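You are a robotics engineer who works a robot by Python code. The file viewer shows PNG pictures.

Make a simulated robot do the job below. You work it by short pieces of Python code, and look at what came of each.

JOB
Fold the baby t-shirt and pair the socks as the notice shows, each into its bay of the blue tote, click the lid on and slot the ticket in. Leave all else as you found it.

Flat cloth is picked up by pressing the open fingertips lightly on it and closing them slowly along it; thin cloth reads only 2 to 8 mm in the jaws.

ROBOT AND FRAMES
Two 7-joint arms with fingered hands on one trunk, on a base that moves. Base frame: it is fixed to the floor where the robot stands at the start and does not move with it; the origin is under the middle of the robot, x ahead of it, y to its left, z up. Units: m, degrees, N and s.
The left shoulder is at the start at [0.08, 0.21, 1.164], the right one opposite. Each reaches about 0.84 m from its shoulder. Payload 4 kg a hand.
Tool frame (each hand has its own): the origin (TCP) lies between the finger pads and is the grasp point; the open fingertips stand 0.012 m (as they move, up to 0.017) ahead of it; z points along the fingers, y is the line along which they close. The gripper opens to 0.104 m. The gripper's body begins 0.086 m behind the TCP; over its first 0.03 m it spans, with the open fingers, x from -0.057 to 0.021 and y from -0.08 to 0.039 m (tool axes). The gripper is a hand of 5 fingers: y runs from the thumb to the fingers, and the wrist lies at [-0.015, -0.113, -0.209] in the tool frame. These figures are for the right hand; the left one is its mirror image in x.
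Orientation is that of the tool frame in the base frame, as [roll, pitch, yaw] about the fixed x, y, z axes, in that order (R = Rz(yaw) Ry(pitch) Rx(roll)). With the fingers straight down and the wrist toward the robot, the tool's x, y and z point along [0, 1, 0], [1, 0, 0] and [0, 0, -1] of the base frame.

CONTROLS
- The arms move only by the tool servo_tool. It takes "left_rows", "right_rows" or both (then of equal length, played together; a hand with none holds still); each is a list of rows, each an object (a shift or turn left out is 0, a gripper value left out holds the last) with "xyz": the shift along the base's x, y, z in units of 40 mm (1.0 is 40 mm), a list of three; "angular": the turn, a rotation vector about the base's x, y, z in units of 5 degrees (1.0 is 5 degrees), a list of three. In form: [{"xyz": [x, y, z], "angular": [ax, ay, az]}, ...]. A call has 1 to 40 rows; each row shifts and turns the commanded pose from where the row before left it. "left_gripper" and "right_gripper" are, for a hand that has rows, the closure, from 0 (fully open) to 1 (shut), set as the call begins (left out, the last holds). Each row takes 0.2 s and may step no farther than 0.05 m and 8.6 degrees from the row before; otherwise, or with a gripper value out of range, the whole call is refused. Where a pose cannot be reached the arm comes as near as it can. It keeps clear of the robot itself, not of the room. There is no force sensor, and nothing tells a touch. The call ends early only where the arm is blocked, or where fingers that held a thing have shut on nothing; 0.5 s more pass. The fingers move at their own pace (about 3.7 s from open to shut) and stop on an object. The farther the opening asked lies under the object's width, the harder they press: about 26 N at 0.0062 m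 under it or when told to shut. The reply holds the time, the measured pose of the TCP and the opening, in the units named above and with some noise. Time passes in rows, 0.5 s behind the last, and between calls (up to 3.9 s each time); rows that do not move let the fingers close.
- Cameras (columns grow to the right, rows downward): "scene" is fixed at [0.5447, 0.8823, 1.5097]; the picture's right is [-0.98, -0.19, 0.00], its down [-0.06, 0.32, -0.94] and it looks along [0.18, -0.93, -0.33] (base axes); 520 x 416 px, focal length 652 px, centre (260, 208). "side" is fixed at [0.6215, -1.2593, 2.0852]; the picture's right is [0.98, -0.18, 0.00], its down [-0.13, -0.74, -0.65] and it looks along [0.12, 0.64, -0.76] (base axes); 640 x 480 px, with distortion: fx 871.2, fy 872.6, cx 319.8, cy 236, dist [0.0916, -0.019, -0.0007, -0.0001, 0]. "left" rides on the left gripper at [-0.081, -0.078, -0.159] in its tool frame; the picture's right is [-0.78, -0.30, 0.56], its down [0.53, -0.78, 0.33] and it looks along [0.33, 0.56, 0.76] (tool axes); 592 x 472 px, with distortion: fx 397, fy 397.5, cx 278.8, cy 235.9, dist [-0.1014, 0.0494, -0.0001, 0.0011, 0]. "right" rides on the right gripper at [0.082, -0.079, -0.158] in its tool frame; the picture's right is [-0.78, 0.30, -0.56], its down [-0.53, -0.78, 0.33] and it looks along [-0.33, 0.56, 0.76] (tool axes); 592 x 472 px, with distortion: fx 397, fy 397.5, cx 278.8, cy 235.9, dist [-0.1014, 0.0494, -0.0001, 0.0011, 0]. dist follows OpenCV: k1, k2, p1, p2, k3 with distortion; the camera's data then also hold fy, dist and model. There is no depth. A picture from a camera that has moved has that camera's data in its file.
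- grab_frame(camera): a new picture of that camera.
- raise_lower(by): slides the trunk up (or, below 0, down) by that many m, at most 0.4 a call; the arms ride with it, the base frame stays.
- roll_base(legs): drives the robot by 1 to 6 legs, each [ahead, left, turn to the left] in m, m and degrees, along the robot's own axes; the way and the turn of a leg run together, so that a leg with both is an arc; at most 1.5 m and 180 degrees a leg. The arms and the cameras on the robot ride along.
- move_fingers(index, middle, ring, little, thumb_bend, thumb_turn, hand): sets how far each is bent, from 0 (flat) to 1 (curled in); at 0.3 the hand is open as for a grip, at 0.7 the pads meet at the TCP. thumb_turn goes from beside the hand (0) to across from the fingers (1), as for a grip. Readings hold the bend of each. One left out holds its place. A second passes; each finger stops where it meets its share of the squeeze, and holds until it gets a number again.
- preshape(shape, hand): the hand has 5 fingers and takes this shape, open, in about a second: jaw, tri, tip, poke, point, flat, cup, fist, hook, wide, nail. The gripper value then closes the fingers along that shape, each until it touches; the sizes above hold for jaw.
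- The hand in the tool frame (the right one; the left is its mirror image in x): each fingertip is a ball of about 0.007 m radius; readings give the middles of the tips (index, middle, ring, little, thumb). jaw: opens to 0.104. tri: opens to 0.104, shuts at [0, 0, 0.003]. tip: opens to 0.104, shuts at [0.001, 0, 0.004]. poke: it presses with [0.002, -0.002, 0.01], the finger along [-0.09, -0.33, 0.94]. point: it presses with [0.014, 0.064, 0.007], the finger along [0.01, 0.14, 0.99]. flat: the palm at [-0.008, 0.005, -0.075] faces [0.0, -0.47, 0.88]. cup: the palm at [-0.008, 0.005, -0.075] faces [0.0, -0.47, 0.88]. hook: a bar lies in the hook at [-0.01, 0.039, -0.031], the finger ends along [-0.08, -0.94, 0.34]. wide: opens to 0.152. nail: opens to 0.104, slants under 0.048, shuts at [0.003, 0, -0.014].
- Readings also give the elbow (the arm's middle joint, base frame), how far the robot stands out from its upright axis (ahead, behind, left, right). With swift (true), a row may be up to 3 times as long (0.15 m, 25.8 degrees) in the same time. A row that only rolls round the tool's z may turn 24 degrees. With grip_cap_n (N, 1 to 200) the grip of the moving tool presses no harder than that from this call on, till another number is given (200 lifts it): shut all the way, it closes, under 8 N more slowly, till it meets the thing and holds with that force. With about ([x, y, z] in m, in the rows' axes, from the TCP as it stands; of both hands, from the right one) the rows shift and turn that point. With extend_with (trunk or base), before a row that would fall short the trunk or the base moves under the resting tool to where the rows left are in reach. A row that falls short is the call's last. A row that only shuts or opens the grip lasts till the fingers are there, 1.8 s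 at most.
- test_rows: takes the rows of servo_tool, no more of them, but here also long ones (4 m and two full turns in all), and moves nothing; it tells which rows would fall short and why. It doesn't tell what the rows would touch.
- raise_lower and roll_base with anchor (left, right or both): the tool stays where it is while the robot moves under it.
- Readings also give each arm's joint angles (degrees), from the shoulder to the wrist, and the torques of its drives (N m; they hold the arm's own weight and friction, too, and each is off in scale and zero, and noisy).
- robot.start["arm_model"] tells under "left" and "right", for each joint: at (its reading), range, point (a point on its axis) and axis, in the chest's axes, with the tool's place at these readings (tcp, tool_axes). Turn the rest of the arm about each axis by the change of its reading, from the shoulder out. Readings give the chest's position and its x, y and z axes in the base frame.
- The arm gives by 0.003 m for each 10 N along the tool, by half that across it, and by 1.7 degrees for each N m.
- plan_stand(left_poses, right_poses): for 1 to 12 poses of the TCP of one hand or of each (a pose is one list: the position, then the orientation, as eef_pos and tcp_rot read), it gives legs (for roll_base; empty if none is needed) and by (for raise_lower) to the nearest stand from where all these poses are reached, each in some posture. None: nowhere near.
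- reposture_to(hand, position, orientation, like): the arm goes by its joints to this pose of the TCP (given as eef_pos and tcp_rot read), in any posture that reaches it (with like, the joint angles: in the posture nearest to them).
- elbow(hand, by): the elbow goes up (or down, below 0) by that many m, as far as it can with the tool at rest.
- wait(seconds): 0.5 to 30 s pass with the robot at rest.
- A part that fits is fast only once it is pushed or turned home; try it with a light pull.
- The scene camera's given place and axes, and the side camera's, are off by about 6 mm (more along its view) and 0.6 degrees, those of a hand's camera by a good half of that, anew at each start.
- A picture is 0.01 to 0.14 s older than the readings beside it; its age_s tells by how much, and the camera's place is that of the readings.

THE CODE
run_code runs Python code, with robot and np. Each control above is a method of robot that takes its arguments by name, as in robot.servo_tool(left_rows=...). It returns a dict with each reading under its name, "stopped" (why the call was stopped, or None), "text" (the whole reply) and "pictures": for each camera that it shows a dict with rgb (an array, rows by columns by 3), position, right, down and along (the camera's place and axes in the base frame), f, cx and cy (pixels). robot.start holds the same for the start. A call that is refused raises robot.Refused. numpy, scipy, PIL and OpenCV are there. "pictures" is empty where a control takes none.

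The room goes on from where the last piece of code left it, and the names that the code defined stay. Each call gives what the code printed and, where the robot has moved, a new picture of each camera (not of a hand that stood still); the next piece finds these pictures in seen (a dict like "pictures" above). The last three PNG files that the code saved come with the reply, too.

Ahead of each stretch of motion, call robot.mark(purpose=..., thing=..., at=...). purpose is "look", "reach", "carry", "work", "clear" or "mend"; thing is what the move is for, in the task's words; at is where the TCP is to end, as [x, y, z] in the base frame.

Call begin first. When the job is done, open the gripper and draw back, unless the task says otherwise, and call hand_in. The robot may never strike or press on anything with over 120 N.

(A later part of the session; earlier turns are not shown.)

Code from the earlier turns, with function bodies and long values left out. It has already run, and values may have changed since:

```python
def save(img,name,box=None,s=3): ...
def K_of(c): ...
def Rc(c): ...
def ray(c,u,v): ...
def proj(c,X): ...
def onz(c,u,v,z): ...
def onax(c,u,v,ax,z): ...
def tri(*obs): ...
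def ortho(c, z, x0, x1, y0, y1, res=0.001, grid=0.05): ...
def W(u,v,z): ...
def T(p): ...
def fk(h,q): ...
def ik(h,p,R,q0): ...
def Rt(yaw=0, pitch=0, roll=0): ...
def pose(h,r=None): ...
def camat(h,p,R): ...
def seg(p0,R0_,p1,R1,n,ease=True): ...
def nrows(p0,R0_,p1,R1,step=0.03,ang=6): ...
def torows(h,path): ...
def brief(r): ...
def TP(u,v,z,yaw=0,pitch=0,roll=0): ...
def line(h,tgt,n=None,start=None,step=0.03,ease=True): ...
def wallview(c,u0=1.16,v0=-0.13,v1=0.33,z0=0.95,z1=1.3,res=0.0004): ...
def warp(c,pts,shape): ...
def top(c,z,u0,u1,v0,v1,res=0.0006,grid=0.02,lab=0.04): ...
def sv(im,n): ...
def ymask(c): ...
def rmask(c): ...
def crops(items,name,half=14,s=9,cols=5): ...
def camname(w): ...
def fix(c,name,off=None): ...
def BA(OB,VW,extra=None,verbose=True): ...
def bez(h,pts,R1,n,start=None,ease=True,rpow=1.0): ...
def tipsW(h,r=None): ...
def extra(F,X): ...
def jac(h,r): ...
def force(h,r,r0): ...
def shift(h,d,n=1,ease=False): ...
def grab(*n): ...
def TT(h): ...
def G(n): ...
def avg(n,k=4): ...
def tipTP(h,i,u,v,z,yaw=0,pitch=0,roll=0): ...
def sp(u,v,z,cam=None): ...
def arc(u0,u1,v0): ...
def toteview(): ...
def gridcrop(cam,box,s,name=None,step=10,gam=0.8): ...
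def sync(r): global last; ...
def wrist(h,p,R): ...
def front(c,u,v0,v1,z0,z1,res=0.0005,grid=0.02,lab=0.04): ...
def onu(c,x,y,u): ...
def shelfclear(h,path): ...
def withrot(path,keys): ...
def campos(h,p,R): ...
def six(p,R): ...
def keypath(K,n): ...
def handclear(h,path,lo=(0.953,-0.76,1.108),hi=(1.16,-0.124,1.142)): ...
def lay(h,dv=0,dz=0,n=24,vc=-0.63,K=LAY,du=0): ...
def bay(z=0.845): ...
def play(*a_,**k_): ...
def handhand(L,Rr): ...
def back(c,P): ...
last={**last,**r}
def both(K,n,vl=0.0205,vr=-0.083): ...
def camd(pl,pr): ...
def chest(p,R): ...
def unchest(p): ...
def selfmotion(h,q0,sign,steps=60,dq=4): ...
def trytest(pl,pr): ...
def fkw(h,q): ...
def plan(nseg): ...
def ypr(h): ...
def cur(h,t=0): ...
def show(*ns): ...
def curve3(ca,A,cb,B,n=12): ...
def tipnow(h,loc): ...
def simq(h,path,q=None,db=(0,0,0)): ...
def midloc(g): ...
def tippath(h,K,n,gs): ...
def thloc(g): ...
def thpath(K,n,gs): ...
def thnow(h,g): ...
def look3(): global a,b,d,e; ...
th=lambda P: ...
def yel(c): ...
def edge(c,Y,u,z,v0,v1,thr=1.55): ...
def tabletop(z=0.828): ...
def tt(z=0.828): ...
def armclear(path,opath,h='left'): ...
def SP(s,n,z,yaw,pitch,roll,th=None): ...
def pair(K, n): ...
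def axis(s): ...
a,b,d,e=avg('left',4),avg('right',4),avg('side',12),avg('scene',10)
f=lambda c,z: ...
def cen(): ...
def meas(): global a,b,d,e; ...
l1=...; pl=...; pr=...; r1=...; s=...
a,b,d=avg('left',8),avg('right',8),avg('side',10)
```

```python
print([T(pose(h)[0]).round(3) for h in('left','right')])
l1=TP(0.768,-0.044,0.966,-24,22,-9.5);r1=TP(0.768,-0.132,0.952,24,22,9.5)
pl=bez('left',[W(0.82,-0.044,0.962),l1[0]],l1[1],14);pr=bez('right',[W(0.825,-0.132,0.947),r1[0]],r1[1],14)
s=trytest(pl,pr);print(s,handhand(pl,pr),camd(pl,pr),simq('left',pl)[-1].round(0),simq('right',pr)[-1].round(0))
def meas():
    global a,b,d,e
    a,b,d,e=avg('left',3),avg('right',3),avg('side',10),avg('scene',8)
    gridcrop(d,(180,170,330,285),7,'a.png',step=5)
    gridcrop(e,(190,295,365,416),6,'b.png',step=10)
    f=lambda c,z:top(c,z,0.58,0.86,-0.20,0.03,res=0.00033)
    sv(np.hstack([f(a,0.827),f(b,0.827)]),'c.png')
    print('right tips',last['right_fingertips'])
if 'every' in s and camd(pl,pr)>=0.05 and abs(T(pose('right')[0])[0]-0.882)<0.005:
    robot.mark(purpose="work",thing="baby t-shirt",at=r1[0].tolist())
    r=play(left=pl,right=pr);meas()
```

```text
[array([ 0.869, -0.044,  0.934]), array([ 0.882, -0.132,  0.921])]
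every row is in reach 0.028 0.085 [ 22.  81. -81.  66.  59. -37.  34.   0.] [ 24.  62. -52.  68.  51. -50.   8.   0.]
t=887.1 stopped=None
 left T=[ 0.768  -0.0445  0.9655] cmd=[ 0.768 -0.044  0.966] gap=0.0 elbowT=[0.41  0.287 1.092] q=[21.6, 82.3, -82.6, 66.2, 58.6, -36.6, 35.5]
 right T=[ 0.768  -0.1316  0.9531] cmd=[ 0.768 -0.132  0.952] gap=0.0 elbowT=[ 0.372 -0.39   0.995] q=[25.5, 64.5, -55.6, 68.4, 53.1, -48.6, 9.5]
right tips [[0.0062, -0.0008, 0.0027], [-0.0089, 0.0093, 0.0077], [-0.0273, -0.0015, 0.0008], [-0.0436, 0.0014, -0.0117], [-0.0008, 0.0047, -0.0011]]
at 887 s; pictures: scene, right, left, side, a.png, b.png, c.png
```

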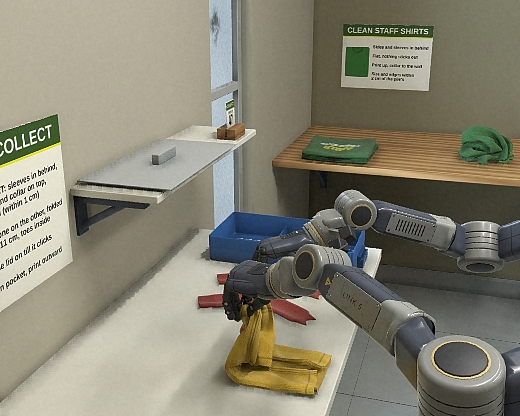

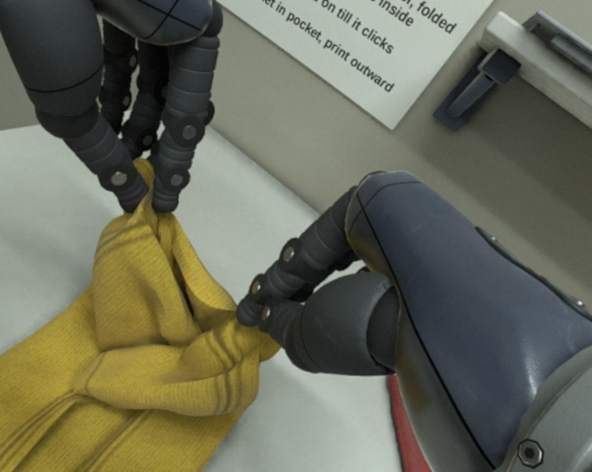

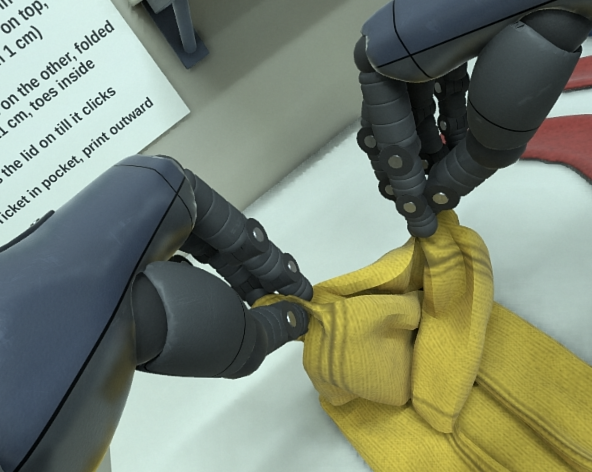

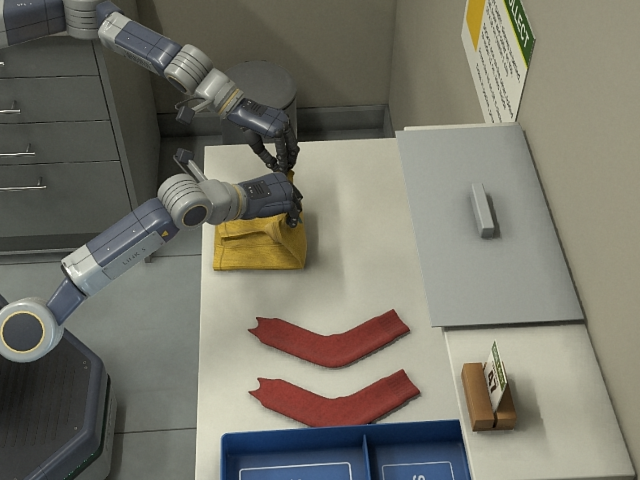

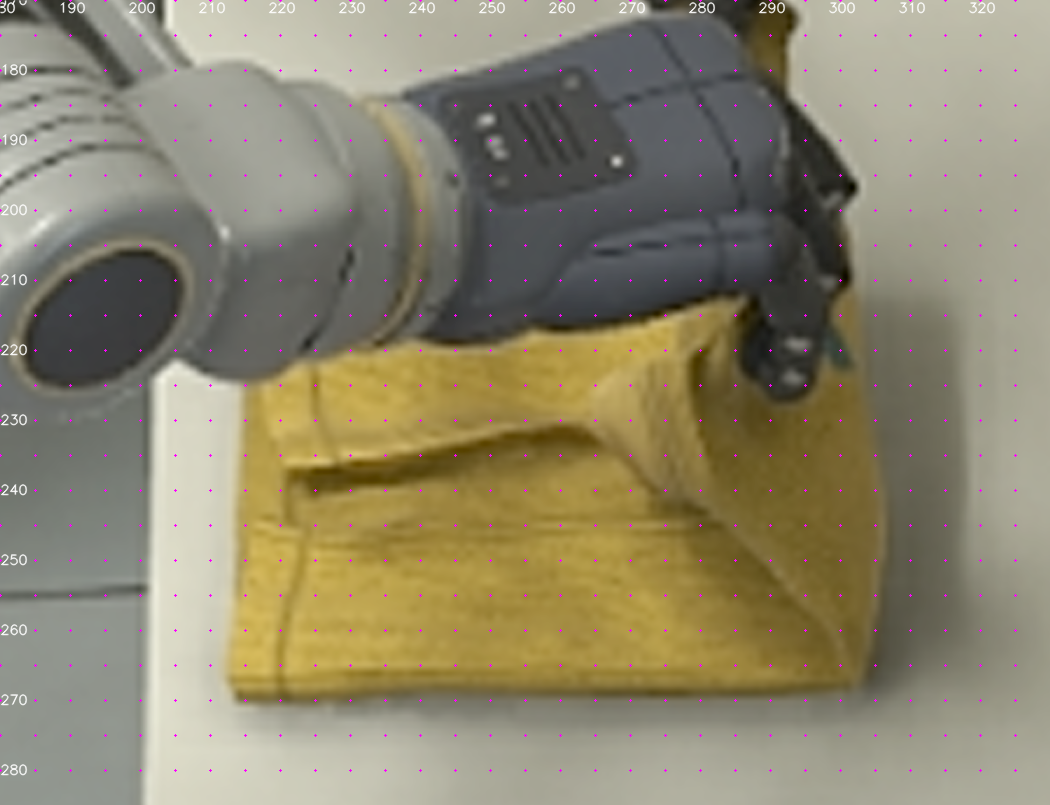

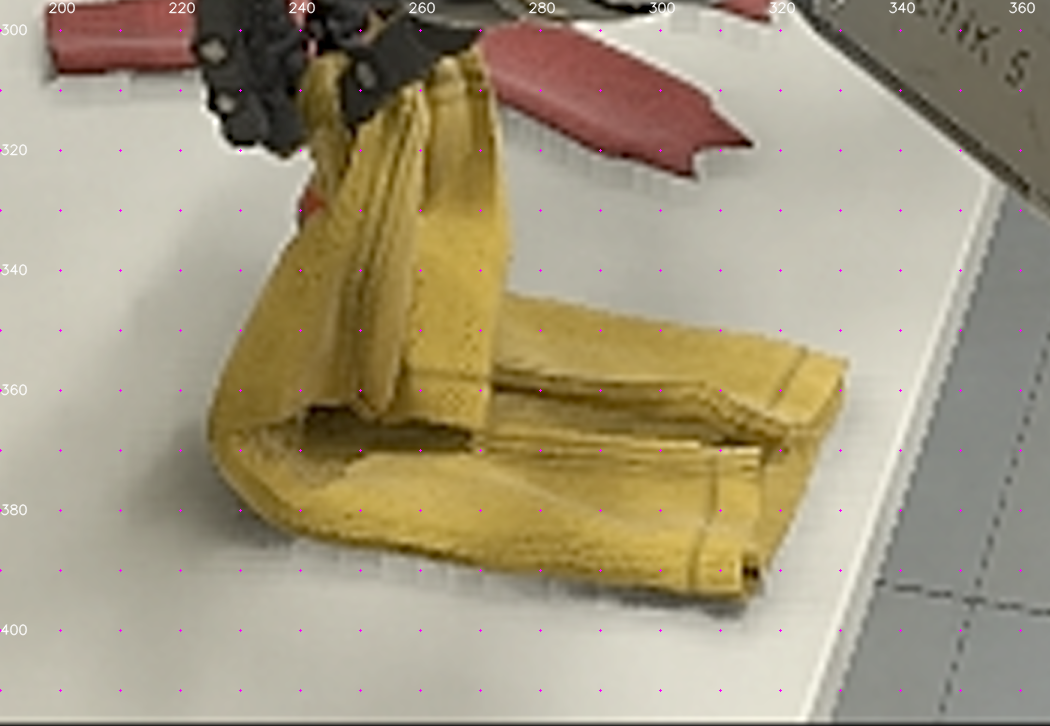

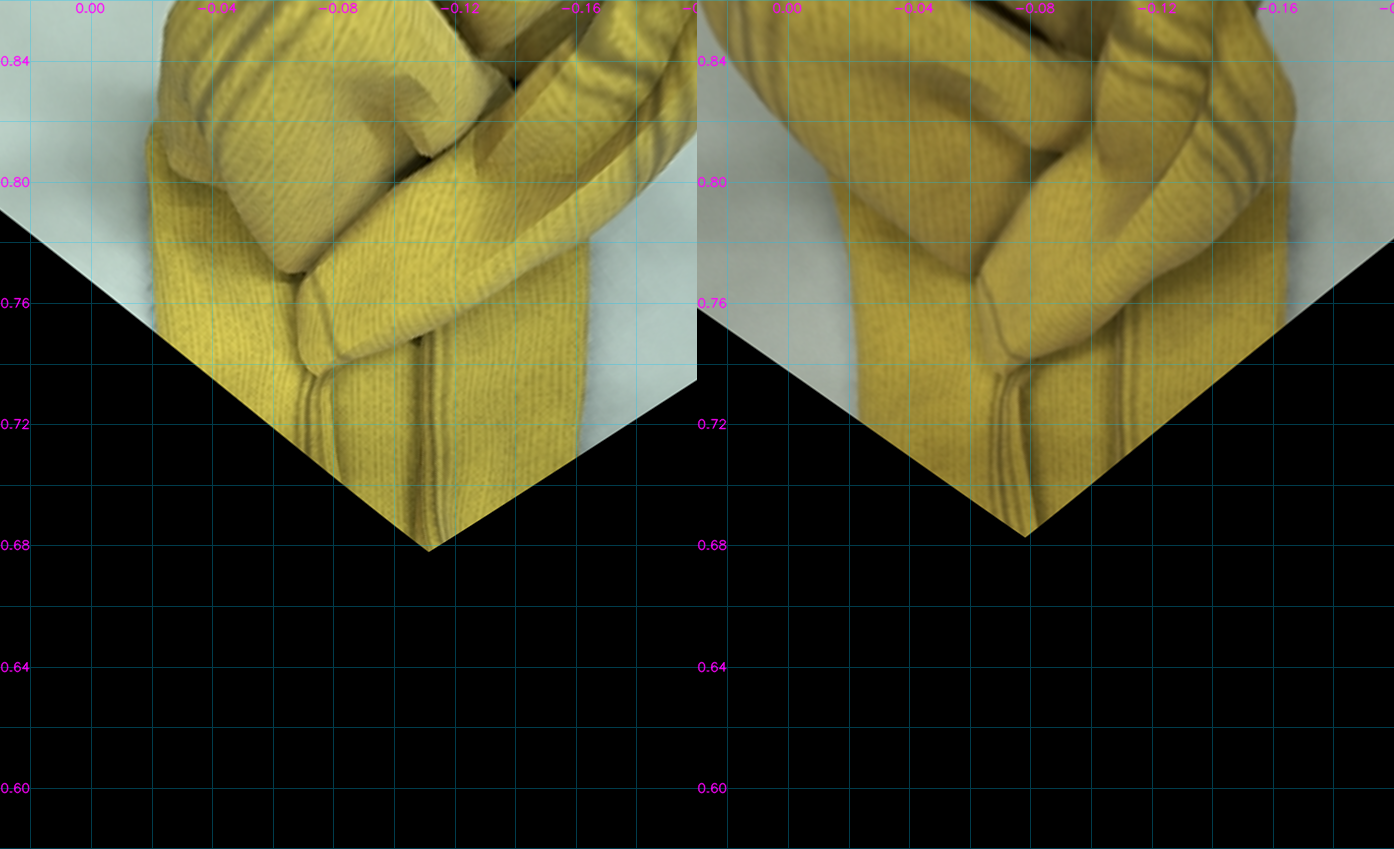

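```python
l1=TP(0.746,-0.046,0.970,-24,22,-9.5);r1=TP(0.748,-0.134,0.979,24,22,9.5)
pl=line('left',l1,n=8);pr=bez('right',[W(0.764,-0.133,0.972),r1[0]],r1[1],8)
s=trytest(pl,pr);print(s,handhand(pl,pr),camd(pl,pr))
if 'every' in s and camd(pl,pr)>=0.05:
    r=play(left=pl,right=pr);meas()
```

```text
every row is in reach 0.027 0.084
t=889.2 stopped=None
 left T=[ 0.7468 -0.0462  0.9694] cmd=[ 0.746 -0.046  0.97 ] gap=0.0 elbowT=[0.404 0.298 1.089] q=[23.9, 81.8, -82.3, 72.5, 54.3, -39.2, 40.5]
 right T=[ 0.7479 -0.1342  0.98  ] cmd=[ 0.748 -0.134  0.979] gap=0.0 elbowT=[ 0.369 -0.4    0.998] q=[27.7, 65.3, -54.7, 74.8, 52.0, -53.6, 12.9]
right tips [[0.0062, -0.0008, 0.0027], [-0.0089, 0.0093, 0.0077], [-0.0273, -0.0015, 0.0008], [-0.0436, 0.0014, -0.0117], [-0.0008, 0.0047, -0.0011]]
at 889 s; pictures: scene, right, left, side, a.png, b.png, c.png
```

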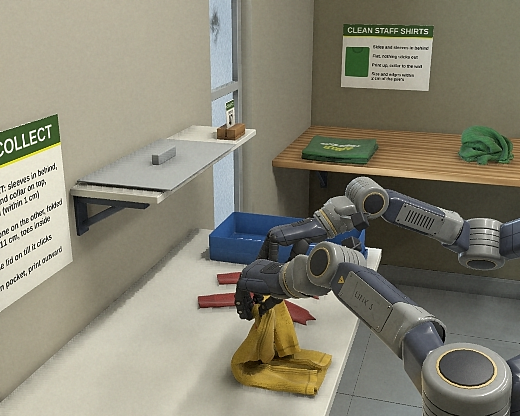

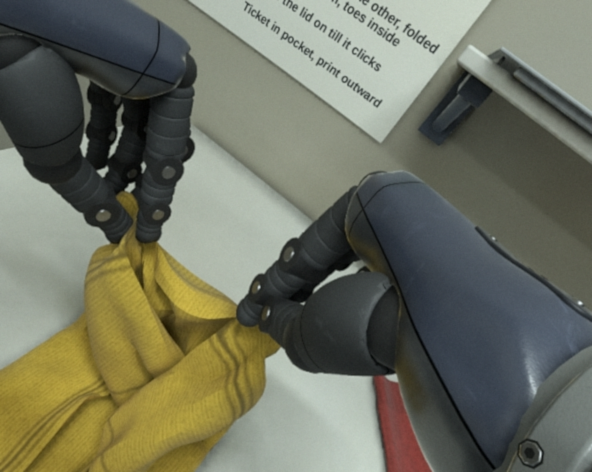

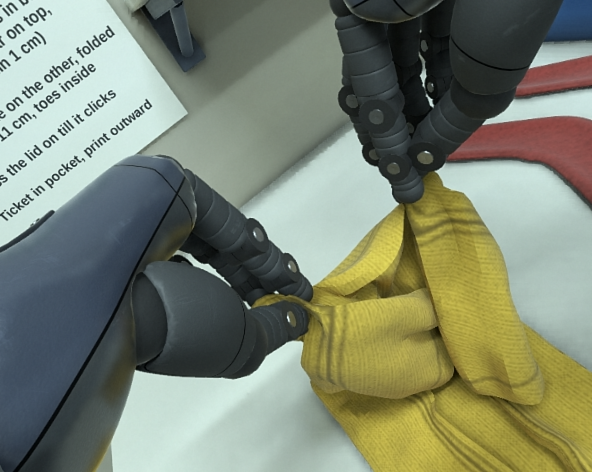

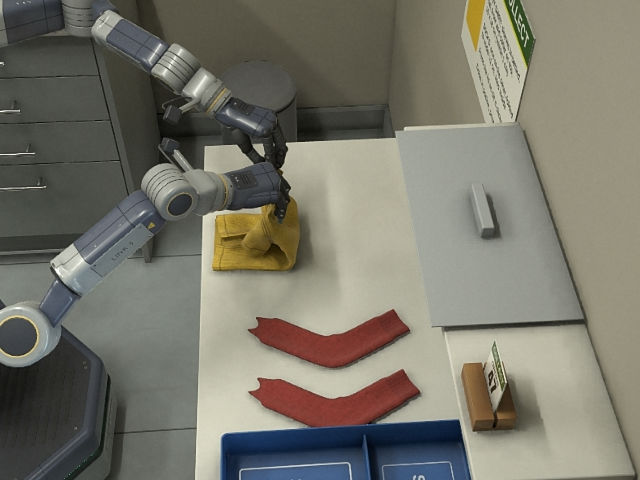

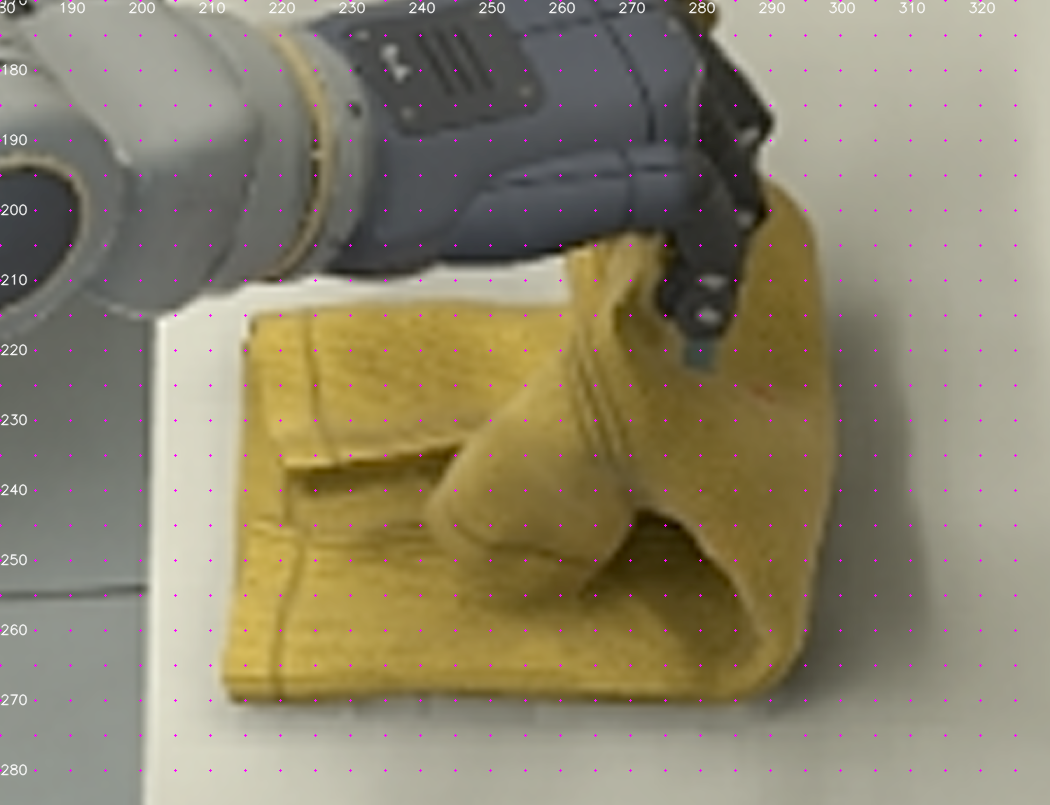

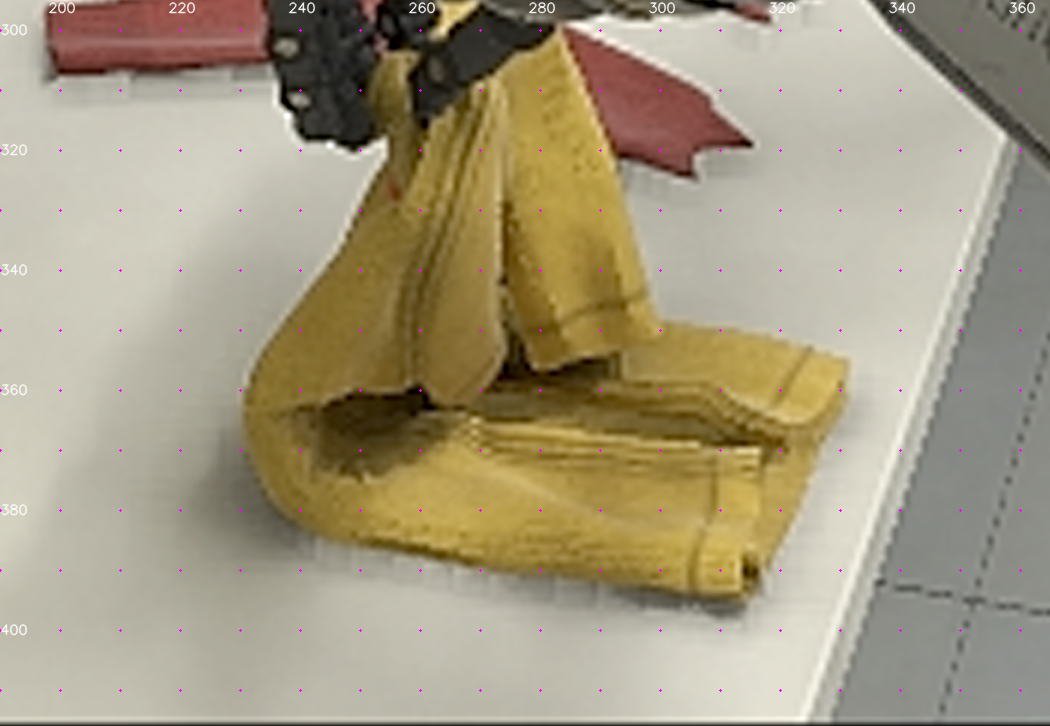

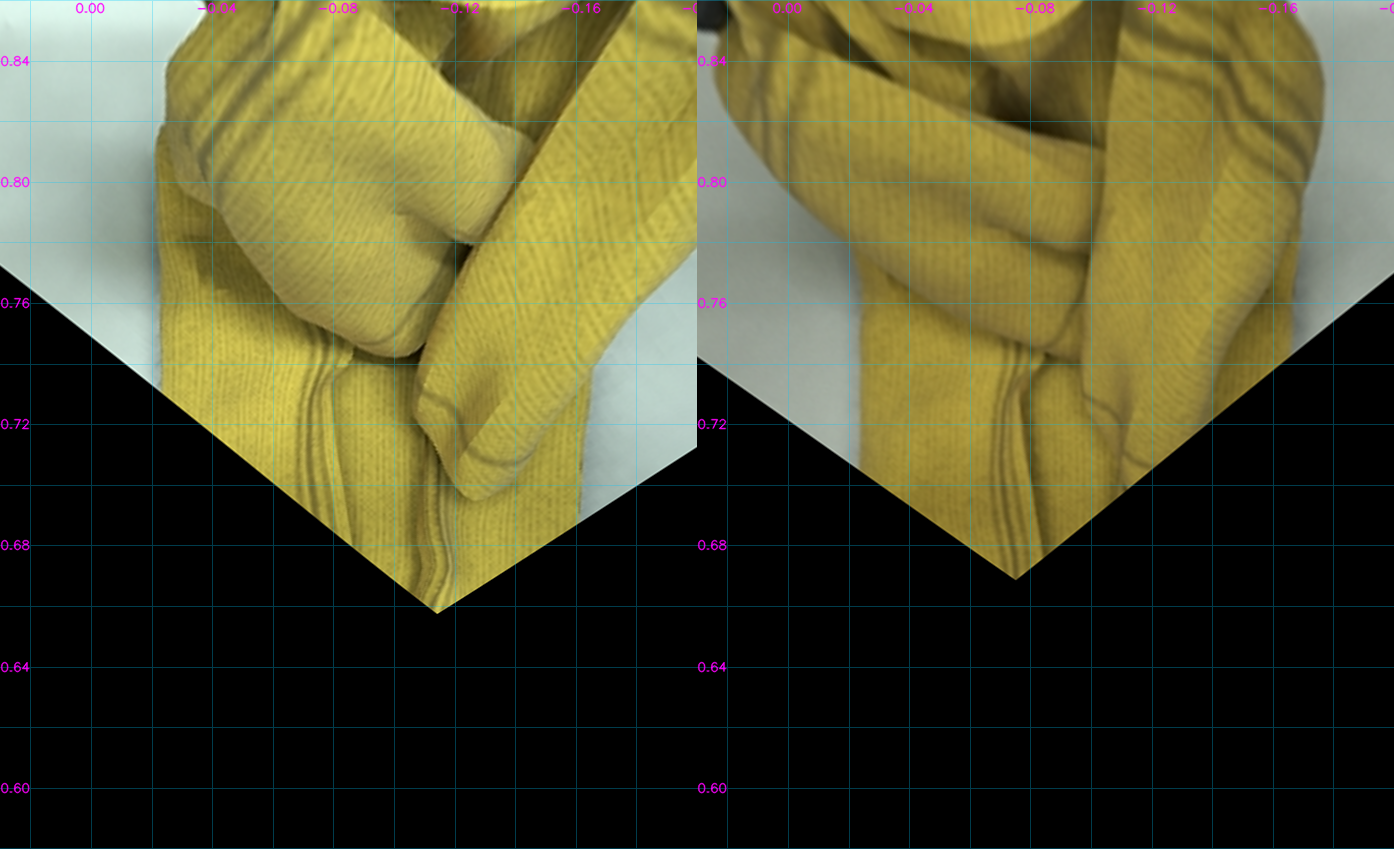

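```python
KL=[cur('left'),(1,0.716,-0.036,0.960,-27,25,-9.5),(2,0.688,-0.042,0.940,-27,28,-9.5),(3,0.668,-0.048,0.916,-26,32,-9)]
KR=[cur('right'),(1,0.714,-0.123,0.967,18,25,9.5),(2,0.683,-0.130,0.945,18,28,9.5),(3,0.661,-0.137,0.919,20,32,9)]
pl=keypath(KL,15);pr=keypath(KR,15)
s=trytest(pl,pr);QL,QR=simq('left',pl),simq('right',pr);print(s,handhand(pl,pr),camd(pl,pr),QL[-1].round(0),QR[-1].round(0))
if 'every' in s and camd(pl,pr)>=0.05 and QR[:,1].min()>10:
    robot.mark(purpose="work",thing="baby t-shirt",at=W(0.635,-0.137,0.865).tolist())
    r=play(left=pl,right=pr);meas()
```

```text
every row is in reach 0.021 0.078 [ 35.  60. -84.  95.  18. -38.  54.   0.] [ 43.  39. -65. 101.  25. -46.  24.   0.]
t=892.8 stopped=None
 left T=[ 0.6678 -0.0486  0.9161] cmd=[ 0.668 -0.048  0.916] gap=0.0 elbowT=[0.341 0.327 0.986] q=[35.5, 60.5, -84.5, 94.3, 18.7, -37.8, 55.1]
 right T=[ 0.6612 -0.1366  0.9203] cmd=[ 0.661 -0.137  0.919] gap=0.0 elbowT=[ 0.262 -0.406  0.902] q=[44.1, 40.5, -67.0, 101.1, 24.7, -45.4, 25.2]
right tips [[0.0062, -0.0008, 0.0027], [-0.0091, 0.0095, 0.0083], [-0.0273, -0.0015, 0.0008], [-0.0436, 0.0014, -0.0117], [-0.0008, 0.0041, -0.0006]]
at 893 s; pictures: scene, right, left, side, a.png, b.png, c.png
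```

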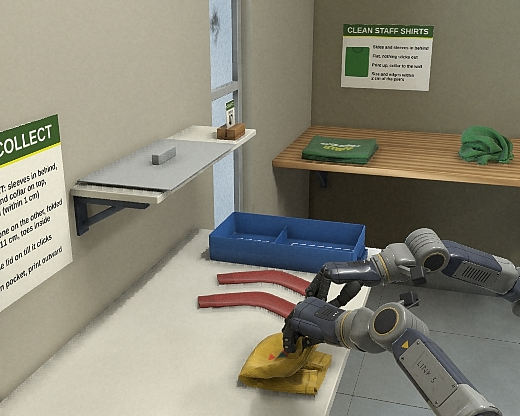

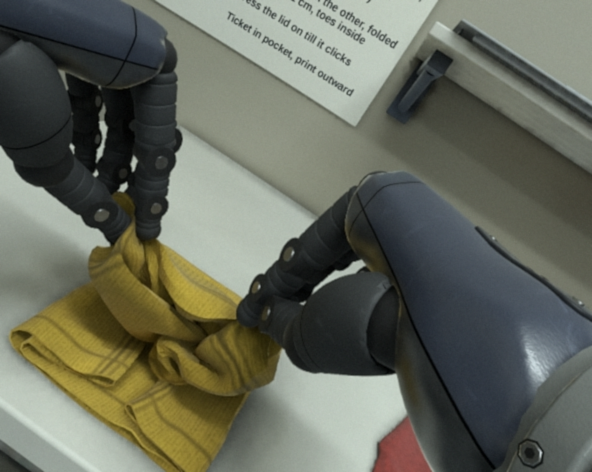

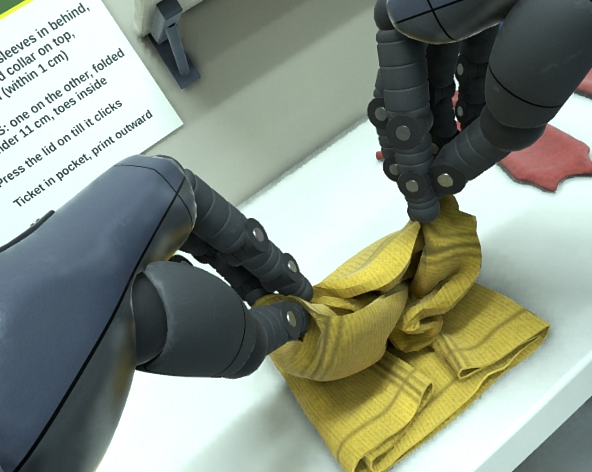

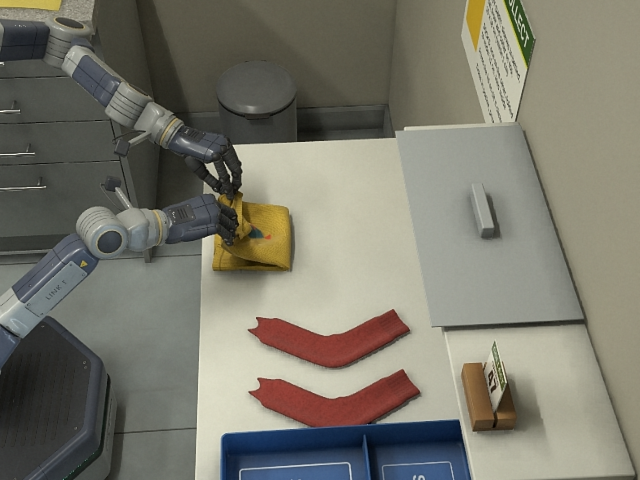

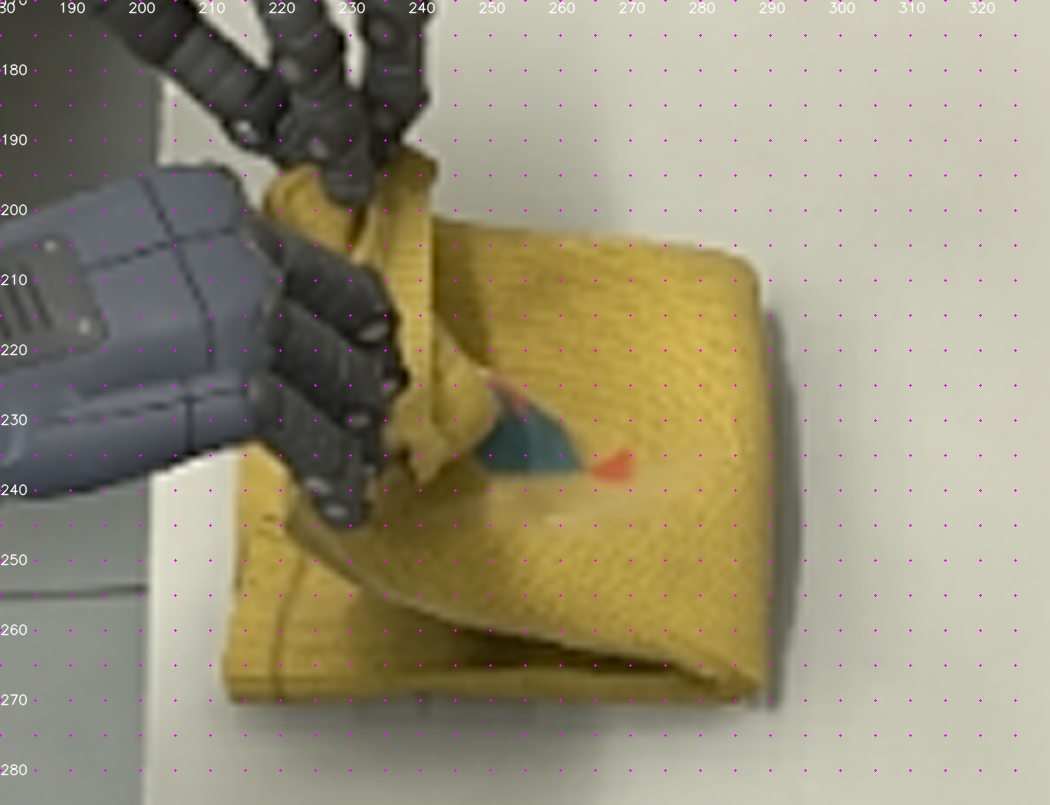

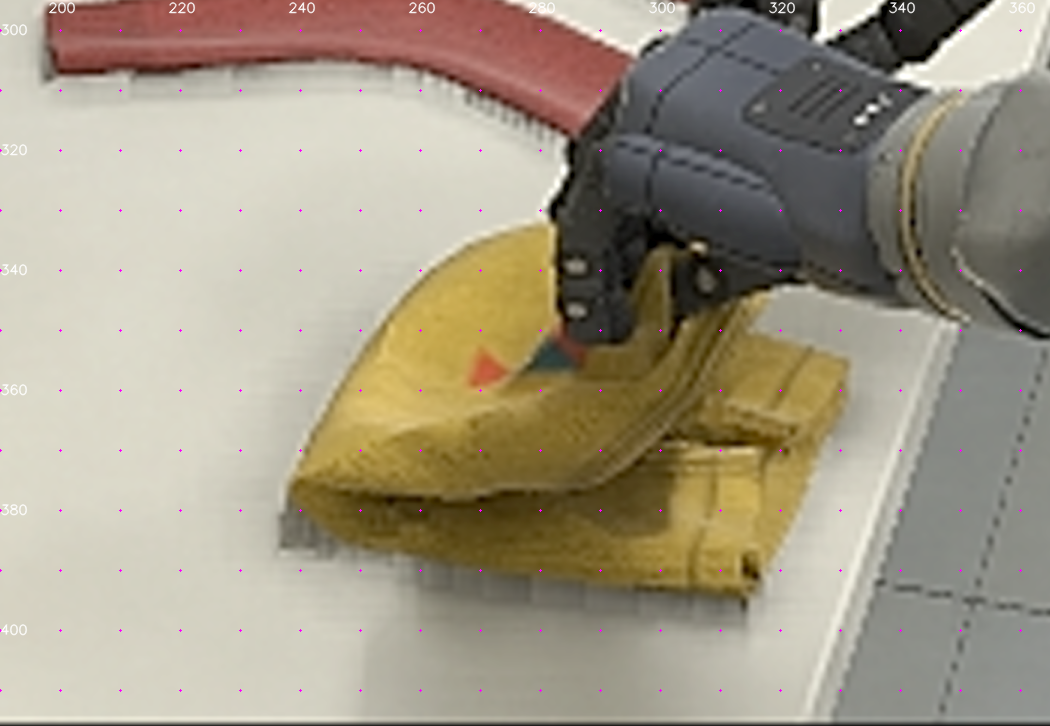

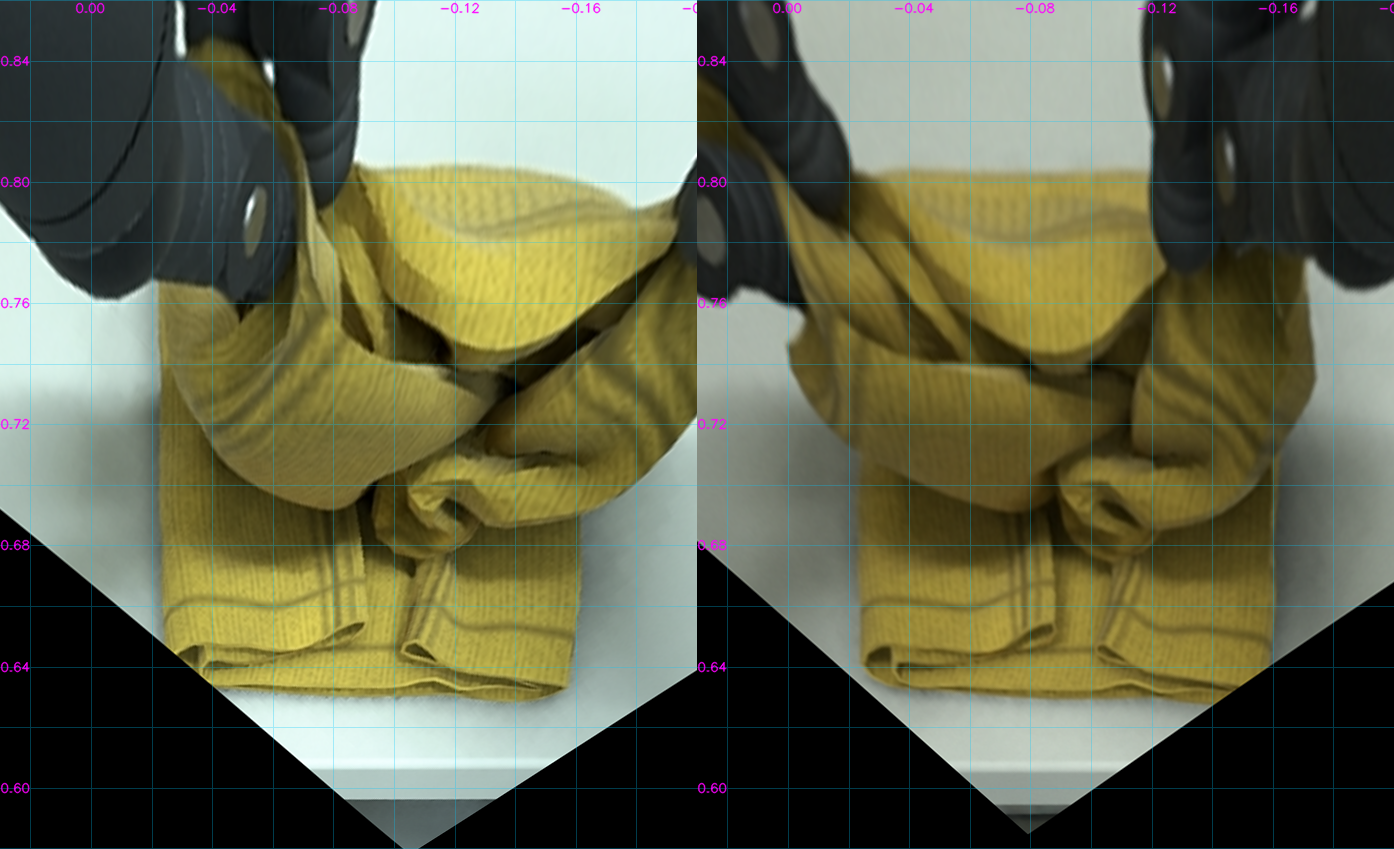

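```python
for nm,(x,y,z) in dict(hemR=(212,267,0.825),hemM=(214,245,0.823),apexR=(289,265,0.833),apexM=(290,238,0.836),apexL=(288,210,0.838),tail=(270.5,236.5,0.852),tailtip=(263.5,237,0.853)).items(): print(nm,T(onz(d,x,y,z)).round(4))
print('tail',T(tri((d,270.3,234),(e,268,359.5))[0]).round(3),T(tri((d,270.3,238.8),(e,270.3,352.5))[0]).round(3))
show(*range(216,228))
```

```text
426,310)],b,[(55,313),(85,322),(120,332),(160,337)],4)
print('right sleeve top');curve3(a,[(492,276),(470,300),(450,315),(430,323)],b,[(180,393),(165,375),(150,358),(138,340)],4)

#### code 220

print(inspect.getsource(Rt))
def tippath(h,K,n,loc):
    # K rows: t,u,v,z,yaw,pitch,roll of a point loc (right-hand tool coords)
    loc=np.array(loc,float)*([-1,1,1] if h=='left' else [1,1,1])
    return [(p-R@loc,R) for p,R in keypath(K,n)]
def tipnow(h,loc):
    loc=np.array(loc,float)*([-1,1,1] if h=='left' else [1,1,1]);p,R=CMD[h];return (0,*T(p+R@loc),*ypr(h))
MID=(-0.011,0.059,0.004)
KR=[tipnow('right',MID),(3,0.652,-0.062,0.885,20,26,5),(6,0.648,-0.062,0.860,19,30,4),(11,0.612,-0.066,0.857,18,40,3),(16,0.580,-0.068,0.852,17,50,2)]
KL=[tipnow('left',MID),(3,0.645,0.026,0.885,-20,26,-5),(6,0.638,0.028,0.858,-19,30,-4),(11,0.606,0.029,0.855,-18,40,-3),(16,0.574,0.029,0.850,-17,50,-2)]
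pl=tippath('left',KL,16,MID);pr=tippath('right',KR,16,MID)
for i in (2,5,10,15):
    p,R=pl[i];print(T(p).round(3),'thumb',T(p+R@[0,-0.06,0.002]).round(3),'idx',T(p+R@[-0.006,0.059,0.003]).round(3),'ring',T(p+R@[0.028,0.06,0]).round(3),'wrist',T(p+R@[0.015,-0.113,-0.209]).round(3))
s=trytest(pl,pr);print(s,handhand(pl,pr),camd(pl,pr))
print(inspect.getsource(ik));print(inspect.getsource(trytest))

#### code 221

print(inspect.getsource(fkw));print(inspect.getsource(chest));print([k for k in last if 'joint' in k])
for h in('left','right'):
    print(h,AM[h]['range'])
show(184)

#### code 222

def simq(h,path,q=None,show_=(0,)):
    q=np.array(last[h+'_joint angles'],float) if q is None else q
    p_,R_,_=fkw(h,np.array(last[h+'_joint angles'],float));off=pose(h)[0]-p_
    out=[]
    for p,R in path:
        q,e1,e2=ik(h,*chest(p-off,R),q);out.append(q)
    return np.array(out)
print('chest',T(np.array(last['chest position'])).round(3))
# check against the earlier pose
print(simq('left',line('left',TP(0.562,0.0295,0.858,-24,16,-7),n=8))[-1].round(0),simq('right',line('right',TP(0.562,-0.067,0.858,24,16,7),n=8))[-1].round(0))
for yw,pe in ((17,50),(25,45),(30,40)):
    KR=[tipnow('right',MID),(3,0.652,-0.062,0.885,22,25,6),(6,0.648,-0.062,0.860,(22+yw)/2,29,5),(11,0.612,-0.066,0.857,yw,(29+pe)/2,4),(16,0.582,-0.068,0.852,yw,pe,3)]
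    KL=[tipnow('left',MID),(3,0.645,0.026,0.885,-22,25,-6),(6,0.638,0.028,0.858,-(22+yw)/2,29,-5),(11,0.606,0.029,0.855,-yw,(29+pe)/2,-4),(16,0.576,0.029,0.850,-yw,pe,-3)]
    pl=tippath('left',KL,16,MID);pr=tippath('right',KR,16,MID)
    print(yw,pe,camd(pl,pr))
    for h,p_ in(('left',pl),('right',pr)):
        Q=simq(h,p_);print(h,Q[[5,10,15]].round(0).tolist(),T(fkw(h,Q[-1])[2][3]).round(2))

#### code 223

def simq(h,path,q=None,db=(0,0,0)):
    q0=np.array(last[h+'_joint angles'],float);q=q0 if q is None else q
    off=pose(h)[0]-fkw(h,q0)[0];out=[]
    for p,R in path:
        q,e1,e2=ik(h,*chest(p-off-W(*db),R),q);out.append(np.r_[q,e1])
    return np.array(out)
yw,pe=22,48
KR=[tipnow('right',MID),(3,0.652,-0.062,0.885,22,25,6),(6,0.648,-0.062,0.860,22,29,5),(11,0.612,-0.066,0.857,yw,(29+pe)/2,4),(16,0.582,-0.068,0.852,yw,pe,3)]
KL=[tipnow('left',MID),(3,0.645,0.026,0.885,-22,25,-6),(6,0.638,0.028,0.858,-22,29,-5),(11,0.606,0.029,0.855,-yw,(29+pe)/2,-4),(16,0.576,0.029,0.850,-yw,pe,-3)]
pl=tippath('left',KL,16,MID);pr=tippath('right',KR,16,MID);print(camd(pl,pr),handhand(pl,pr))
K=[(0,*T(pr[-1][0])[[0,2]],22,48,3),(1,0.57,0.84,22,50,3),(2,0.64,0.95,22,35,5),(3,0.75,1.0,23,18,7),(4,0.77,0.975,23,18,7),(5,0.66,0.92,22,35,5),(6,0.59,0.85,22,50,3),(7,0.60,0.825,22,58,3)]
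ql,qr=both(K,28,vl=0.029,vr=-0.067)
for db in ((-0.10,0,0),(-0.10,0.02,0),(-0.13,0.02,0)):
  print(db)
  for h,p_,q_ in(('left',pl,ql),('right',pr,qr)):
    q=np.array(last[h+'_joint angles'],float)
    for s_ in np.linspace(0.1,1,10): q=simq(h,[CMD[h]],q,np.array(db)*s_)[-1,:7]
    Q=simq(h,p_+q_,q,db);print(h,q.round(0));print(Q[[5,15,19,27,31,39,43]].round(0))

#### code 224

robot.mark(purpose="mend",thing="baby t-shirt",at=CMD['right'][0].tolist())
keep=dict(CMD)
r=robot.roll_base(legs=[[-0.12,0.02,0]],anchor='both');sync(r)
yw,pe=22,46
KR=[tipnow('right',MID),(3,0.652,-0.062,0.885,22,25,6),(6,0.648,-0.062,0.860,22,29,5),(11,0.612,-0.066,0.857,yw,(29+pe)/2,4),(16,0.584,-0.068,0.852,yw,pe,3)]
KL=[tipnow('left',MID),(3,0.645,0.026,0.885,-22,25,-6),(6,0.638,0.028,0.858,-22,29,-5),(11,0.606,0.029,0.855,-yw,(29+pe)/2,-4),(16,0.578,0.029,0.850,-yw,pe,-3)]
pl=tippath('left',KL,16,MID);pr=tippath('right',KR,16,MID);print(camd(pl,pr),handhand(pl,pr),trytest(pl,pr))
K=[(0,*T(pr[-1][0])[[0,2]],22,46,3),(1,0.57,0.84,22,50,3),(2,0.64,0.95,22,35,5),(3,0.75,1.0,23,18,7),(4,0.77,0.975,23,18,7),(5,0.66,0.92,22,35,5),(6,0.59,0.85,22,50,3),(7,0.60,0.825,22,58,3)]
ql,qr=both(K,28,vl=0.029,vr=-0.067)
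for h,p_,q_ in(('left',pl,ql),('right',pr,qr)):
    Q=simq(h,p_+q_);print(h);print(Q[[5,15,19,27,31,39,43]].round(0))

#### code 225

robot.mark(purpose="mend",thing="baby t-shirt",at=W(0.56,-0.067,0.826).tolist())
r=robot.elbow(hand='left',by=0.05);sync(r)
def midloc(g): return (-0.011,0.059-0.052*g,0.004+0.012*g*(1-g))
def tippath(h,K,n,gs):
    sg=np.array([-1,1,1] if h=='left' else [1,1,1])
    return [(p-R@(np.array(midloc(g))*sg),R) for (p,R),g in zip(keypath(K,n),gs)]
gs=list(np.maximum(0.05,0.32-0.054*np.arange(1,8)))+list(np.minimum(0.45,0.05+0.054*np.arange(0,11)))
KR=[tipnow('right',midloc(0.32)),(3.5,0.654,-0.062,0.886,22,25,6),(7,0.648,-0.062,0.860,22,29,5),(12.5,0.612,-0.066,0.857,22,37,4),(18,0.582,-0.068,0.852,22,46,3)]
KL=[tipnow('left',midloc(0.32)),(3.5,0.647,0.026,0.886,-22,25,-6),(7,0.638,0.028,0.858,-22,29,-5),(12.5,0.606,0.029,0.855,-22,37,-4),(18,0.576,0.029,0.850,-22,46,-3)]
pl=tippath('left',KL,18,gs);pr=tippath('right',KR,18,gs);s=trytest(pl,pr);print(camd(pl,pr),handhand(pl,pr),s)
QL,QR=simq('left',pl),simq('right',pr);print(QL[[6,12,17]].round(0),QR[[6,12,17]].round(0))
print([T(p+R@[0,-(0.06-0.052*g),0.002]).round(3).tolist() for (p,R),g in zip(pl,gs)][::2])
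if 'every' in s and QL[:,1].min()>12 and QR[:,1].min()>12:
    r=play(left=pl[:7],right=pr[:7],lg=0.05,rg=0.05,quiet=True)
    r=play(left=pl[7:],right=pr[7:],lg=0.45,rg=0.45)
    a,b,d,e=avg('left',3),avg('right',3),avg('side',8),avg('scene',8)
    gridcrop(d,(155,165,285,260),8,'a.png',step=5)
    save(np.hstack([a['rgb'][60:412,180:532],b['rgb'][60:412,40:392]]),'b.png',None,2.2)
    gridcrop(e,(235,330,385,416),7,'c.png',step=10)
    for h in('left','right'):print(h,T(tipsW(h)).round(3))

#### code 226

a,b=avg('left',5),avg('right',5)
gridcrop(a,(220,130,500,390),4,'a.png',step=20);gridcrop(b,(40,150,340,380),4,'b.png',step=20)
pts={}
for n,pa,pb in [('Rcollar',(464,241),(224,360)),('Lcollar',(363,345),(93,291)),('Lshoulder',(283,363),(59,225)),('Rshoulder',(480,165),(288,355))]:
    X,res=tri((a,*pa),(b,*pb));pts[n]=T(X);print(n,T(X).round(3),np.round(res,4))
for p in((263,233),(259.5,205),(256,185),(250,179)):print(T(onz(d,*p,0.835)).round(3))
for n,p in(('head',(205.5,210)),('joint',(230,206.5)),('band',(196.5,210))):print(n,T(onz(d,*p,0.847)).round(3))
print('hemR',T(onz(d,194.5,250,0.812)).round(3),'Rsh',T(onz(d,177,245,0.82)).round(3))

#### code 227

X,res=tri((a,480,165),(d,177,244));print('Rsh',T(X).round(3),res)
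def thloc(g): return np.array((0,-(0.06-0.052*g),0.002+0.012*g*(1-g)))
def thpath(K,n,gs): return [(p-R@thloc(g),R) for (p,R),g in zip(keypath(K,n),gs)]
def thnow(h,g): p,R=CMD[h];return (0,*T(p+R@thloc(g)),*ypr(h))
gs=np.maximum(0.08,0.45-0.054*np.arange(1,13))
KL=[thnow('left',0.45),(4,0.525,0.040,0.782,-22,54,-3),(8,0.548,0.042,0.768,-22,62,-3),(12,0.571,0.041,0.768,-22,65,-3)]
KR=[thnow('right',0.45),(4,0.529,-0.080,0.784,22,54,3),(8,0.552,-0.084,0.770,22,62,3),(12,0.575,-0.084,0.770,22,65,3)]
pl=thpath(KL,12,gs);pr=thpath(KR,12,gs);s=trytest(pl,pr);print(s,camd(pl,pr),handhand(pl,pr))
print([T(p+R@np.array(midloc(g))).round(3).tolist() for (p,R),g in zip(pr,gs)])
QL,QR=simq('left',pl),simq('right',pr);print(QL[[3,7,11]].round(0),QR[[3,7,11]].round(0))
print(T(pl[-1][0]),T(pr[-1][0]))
at 893 s; pictures: none, as the robot has not moved
```

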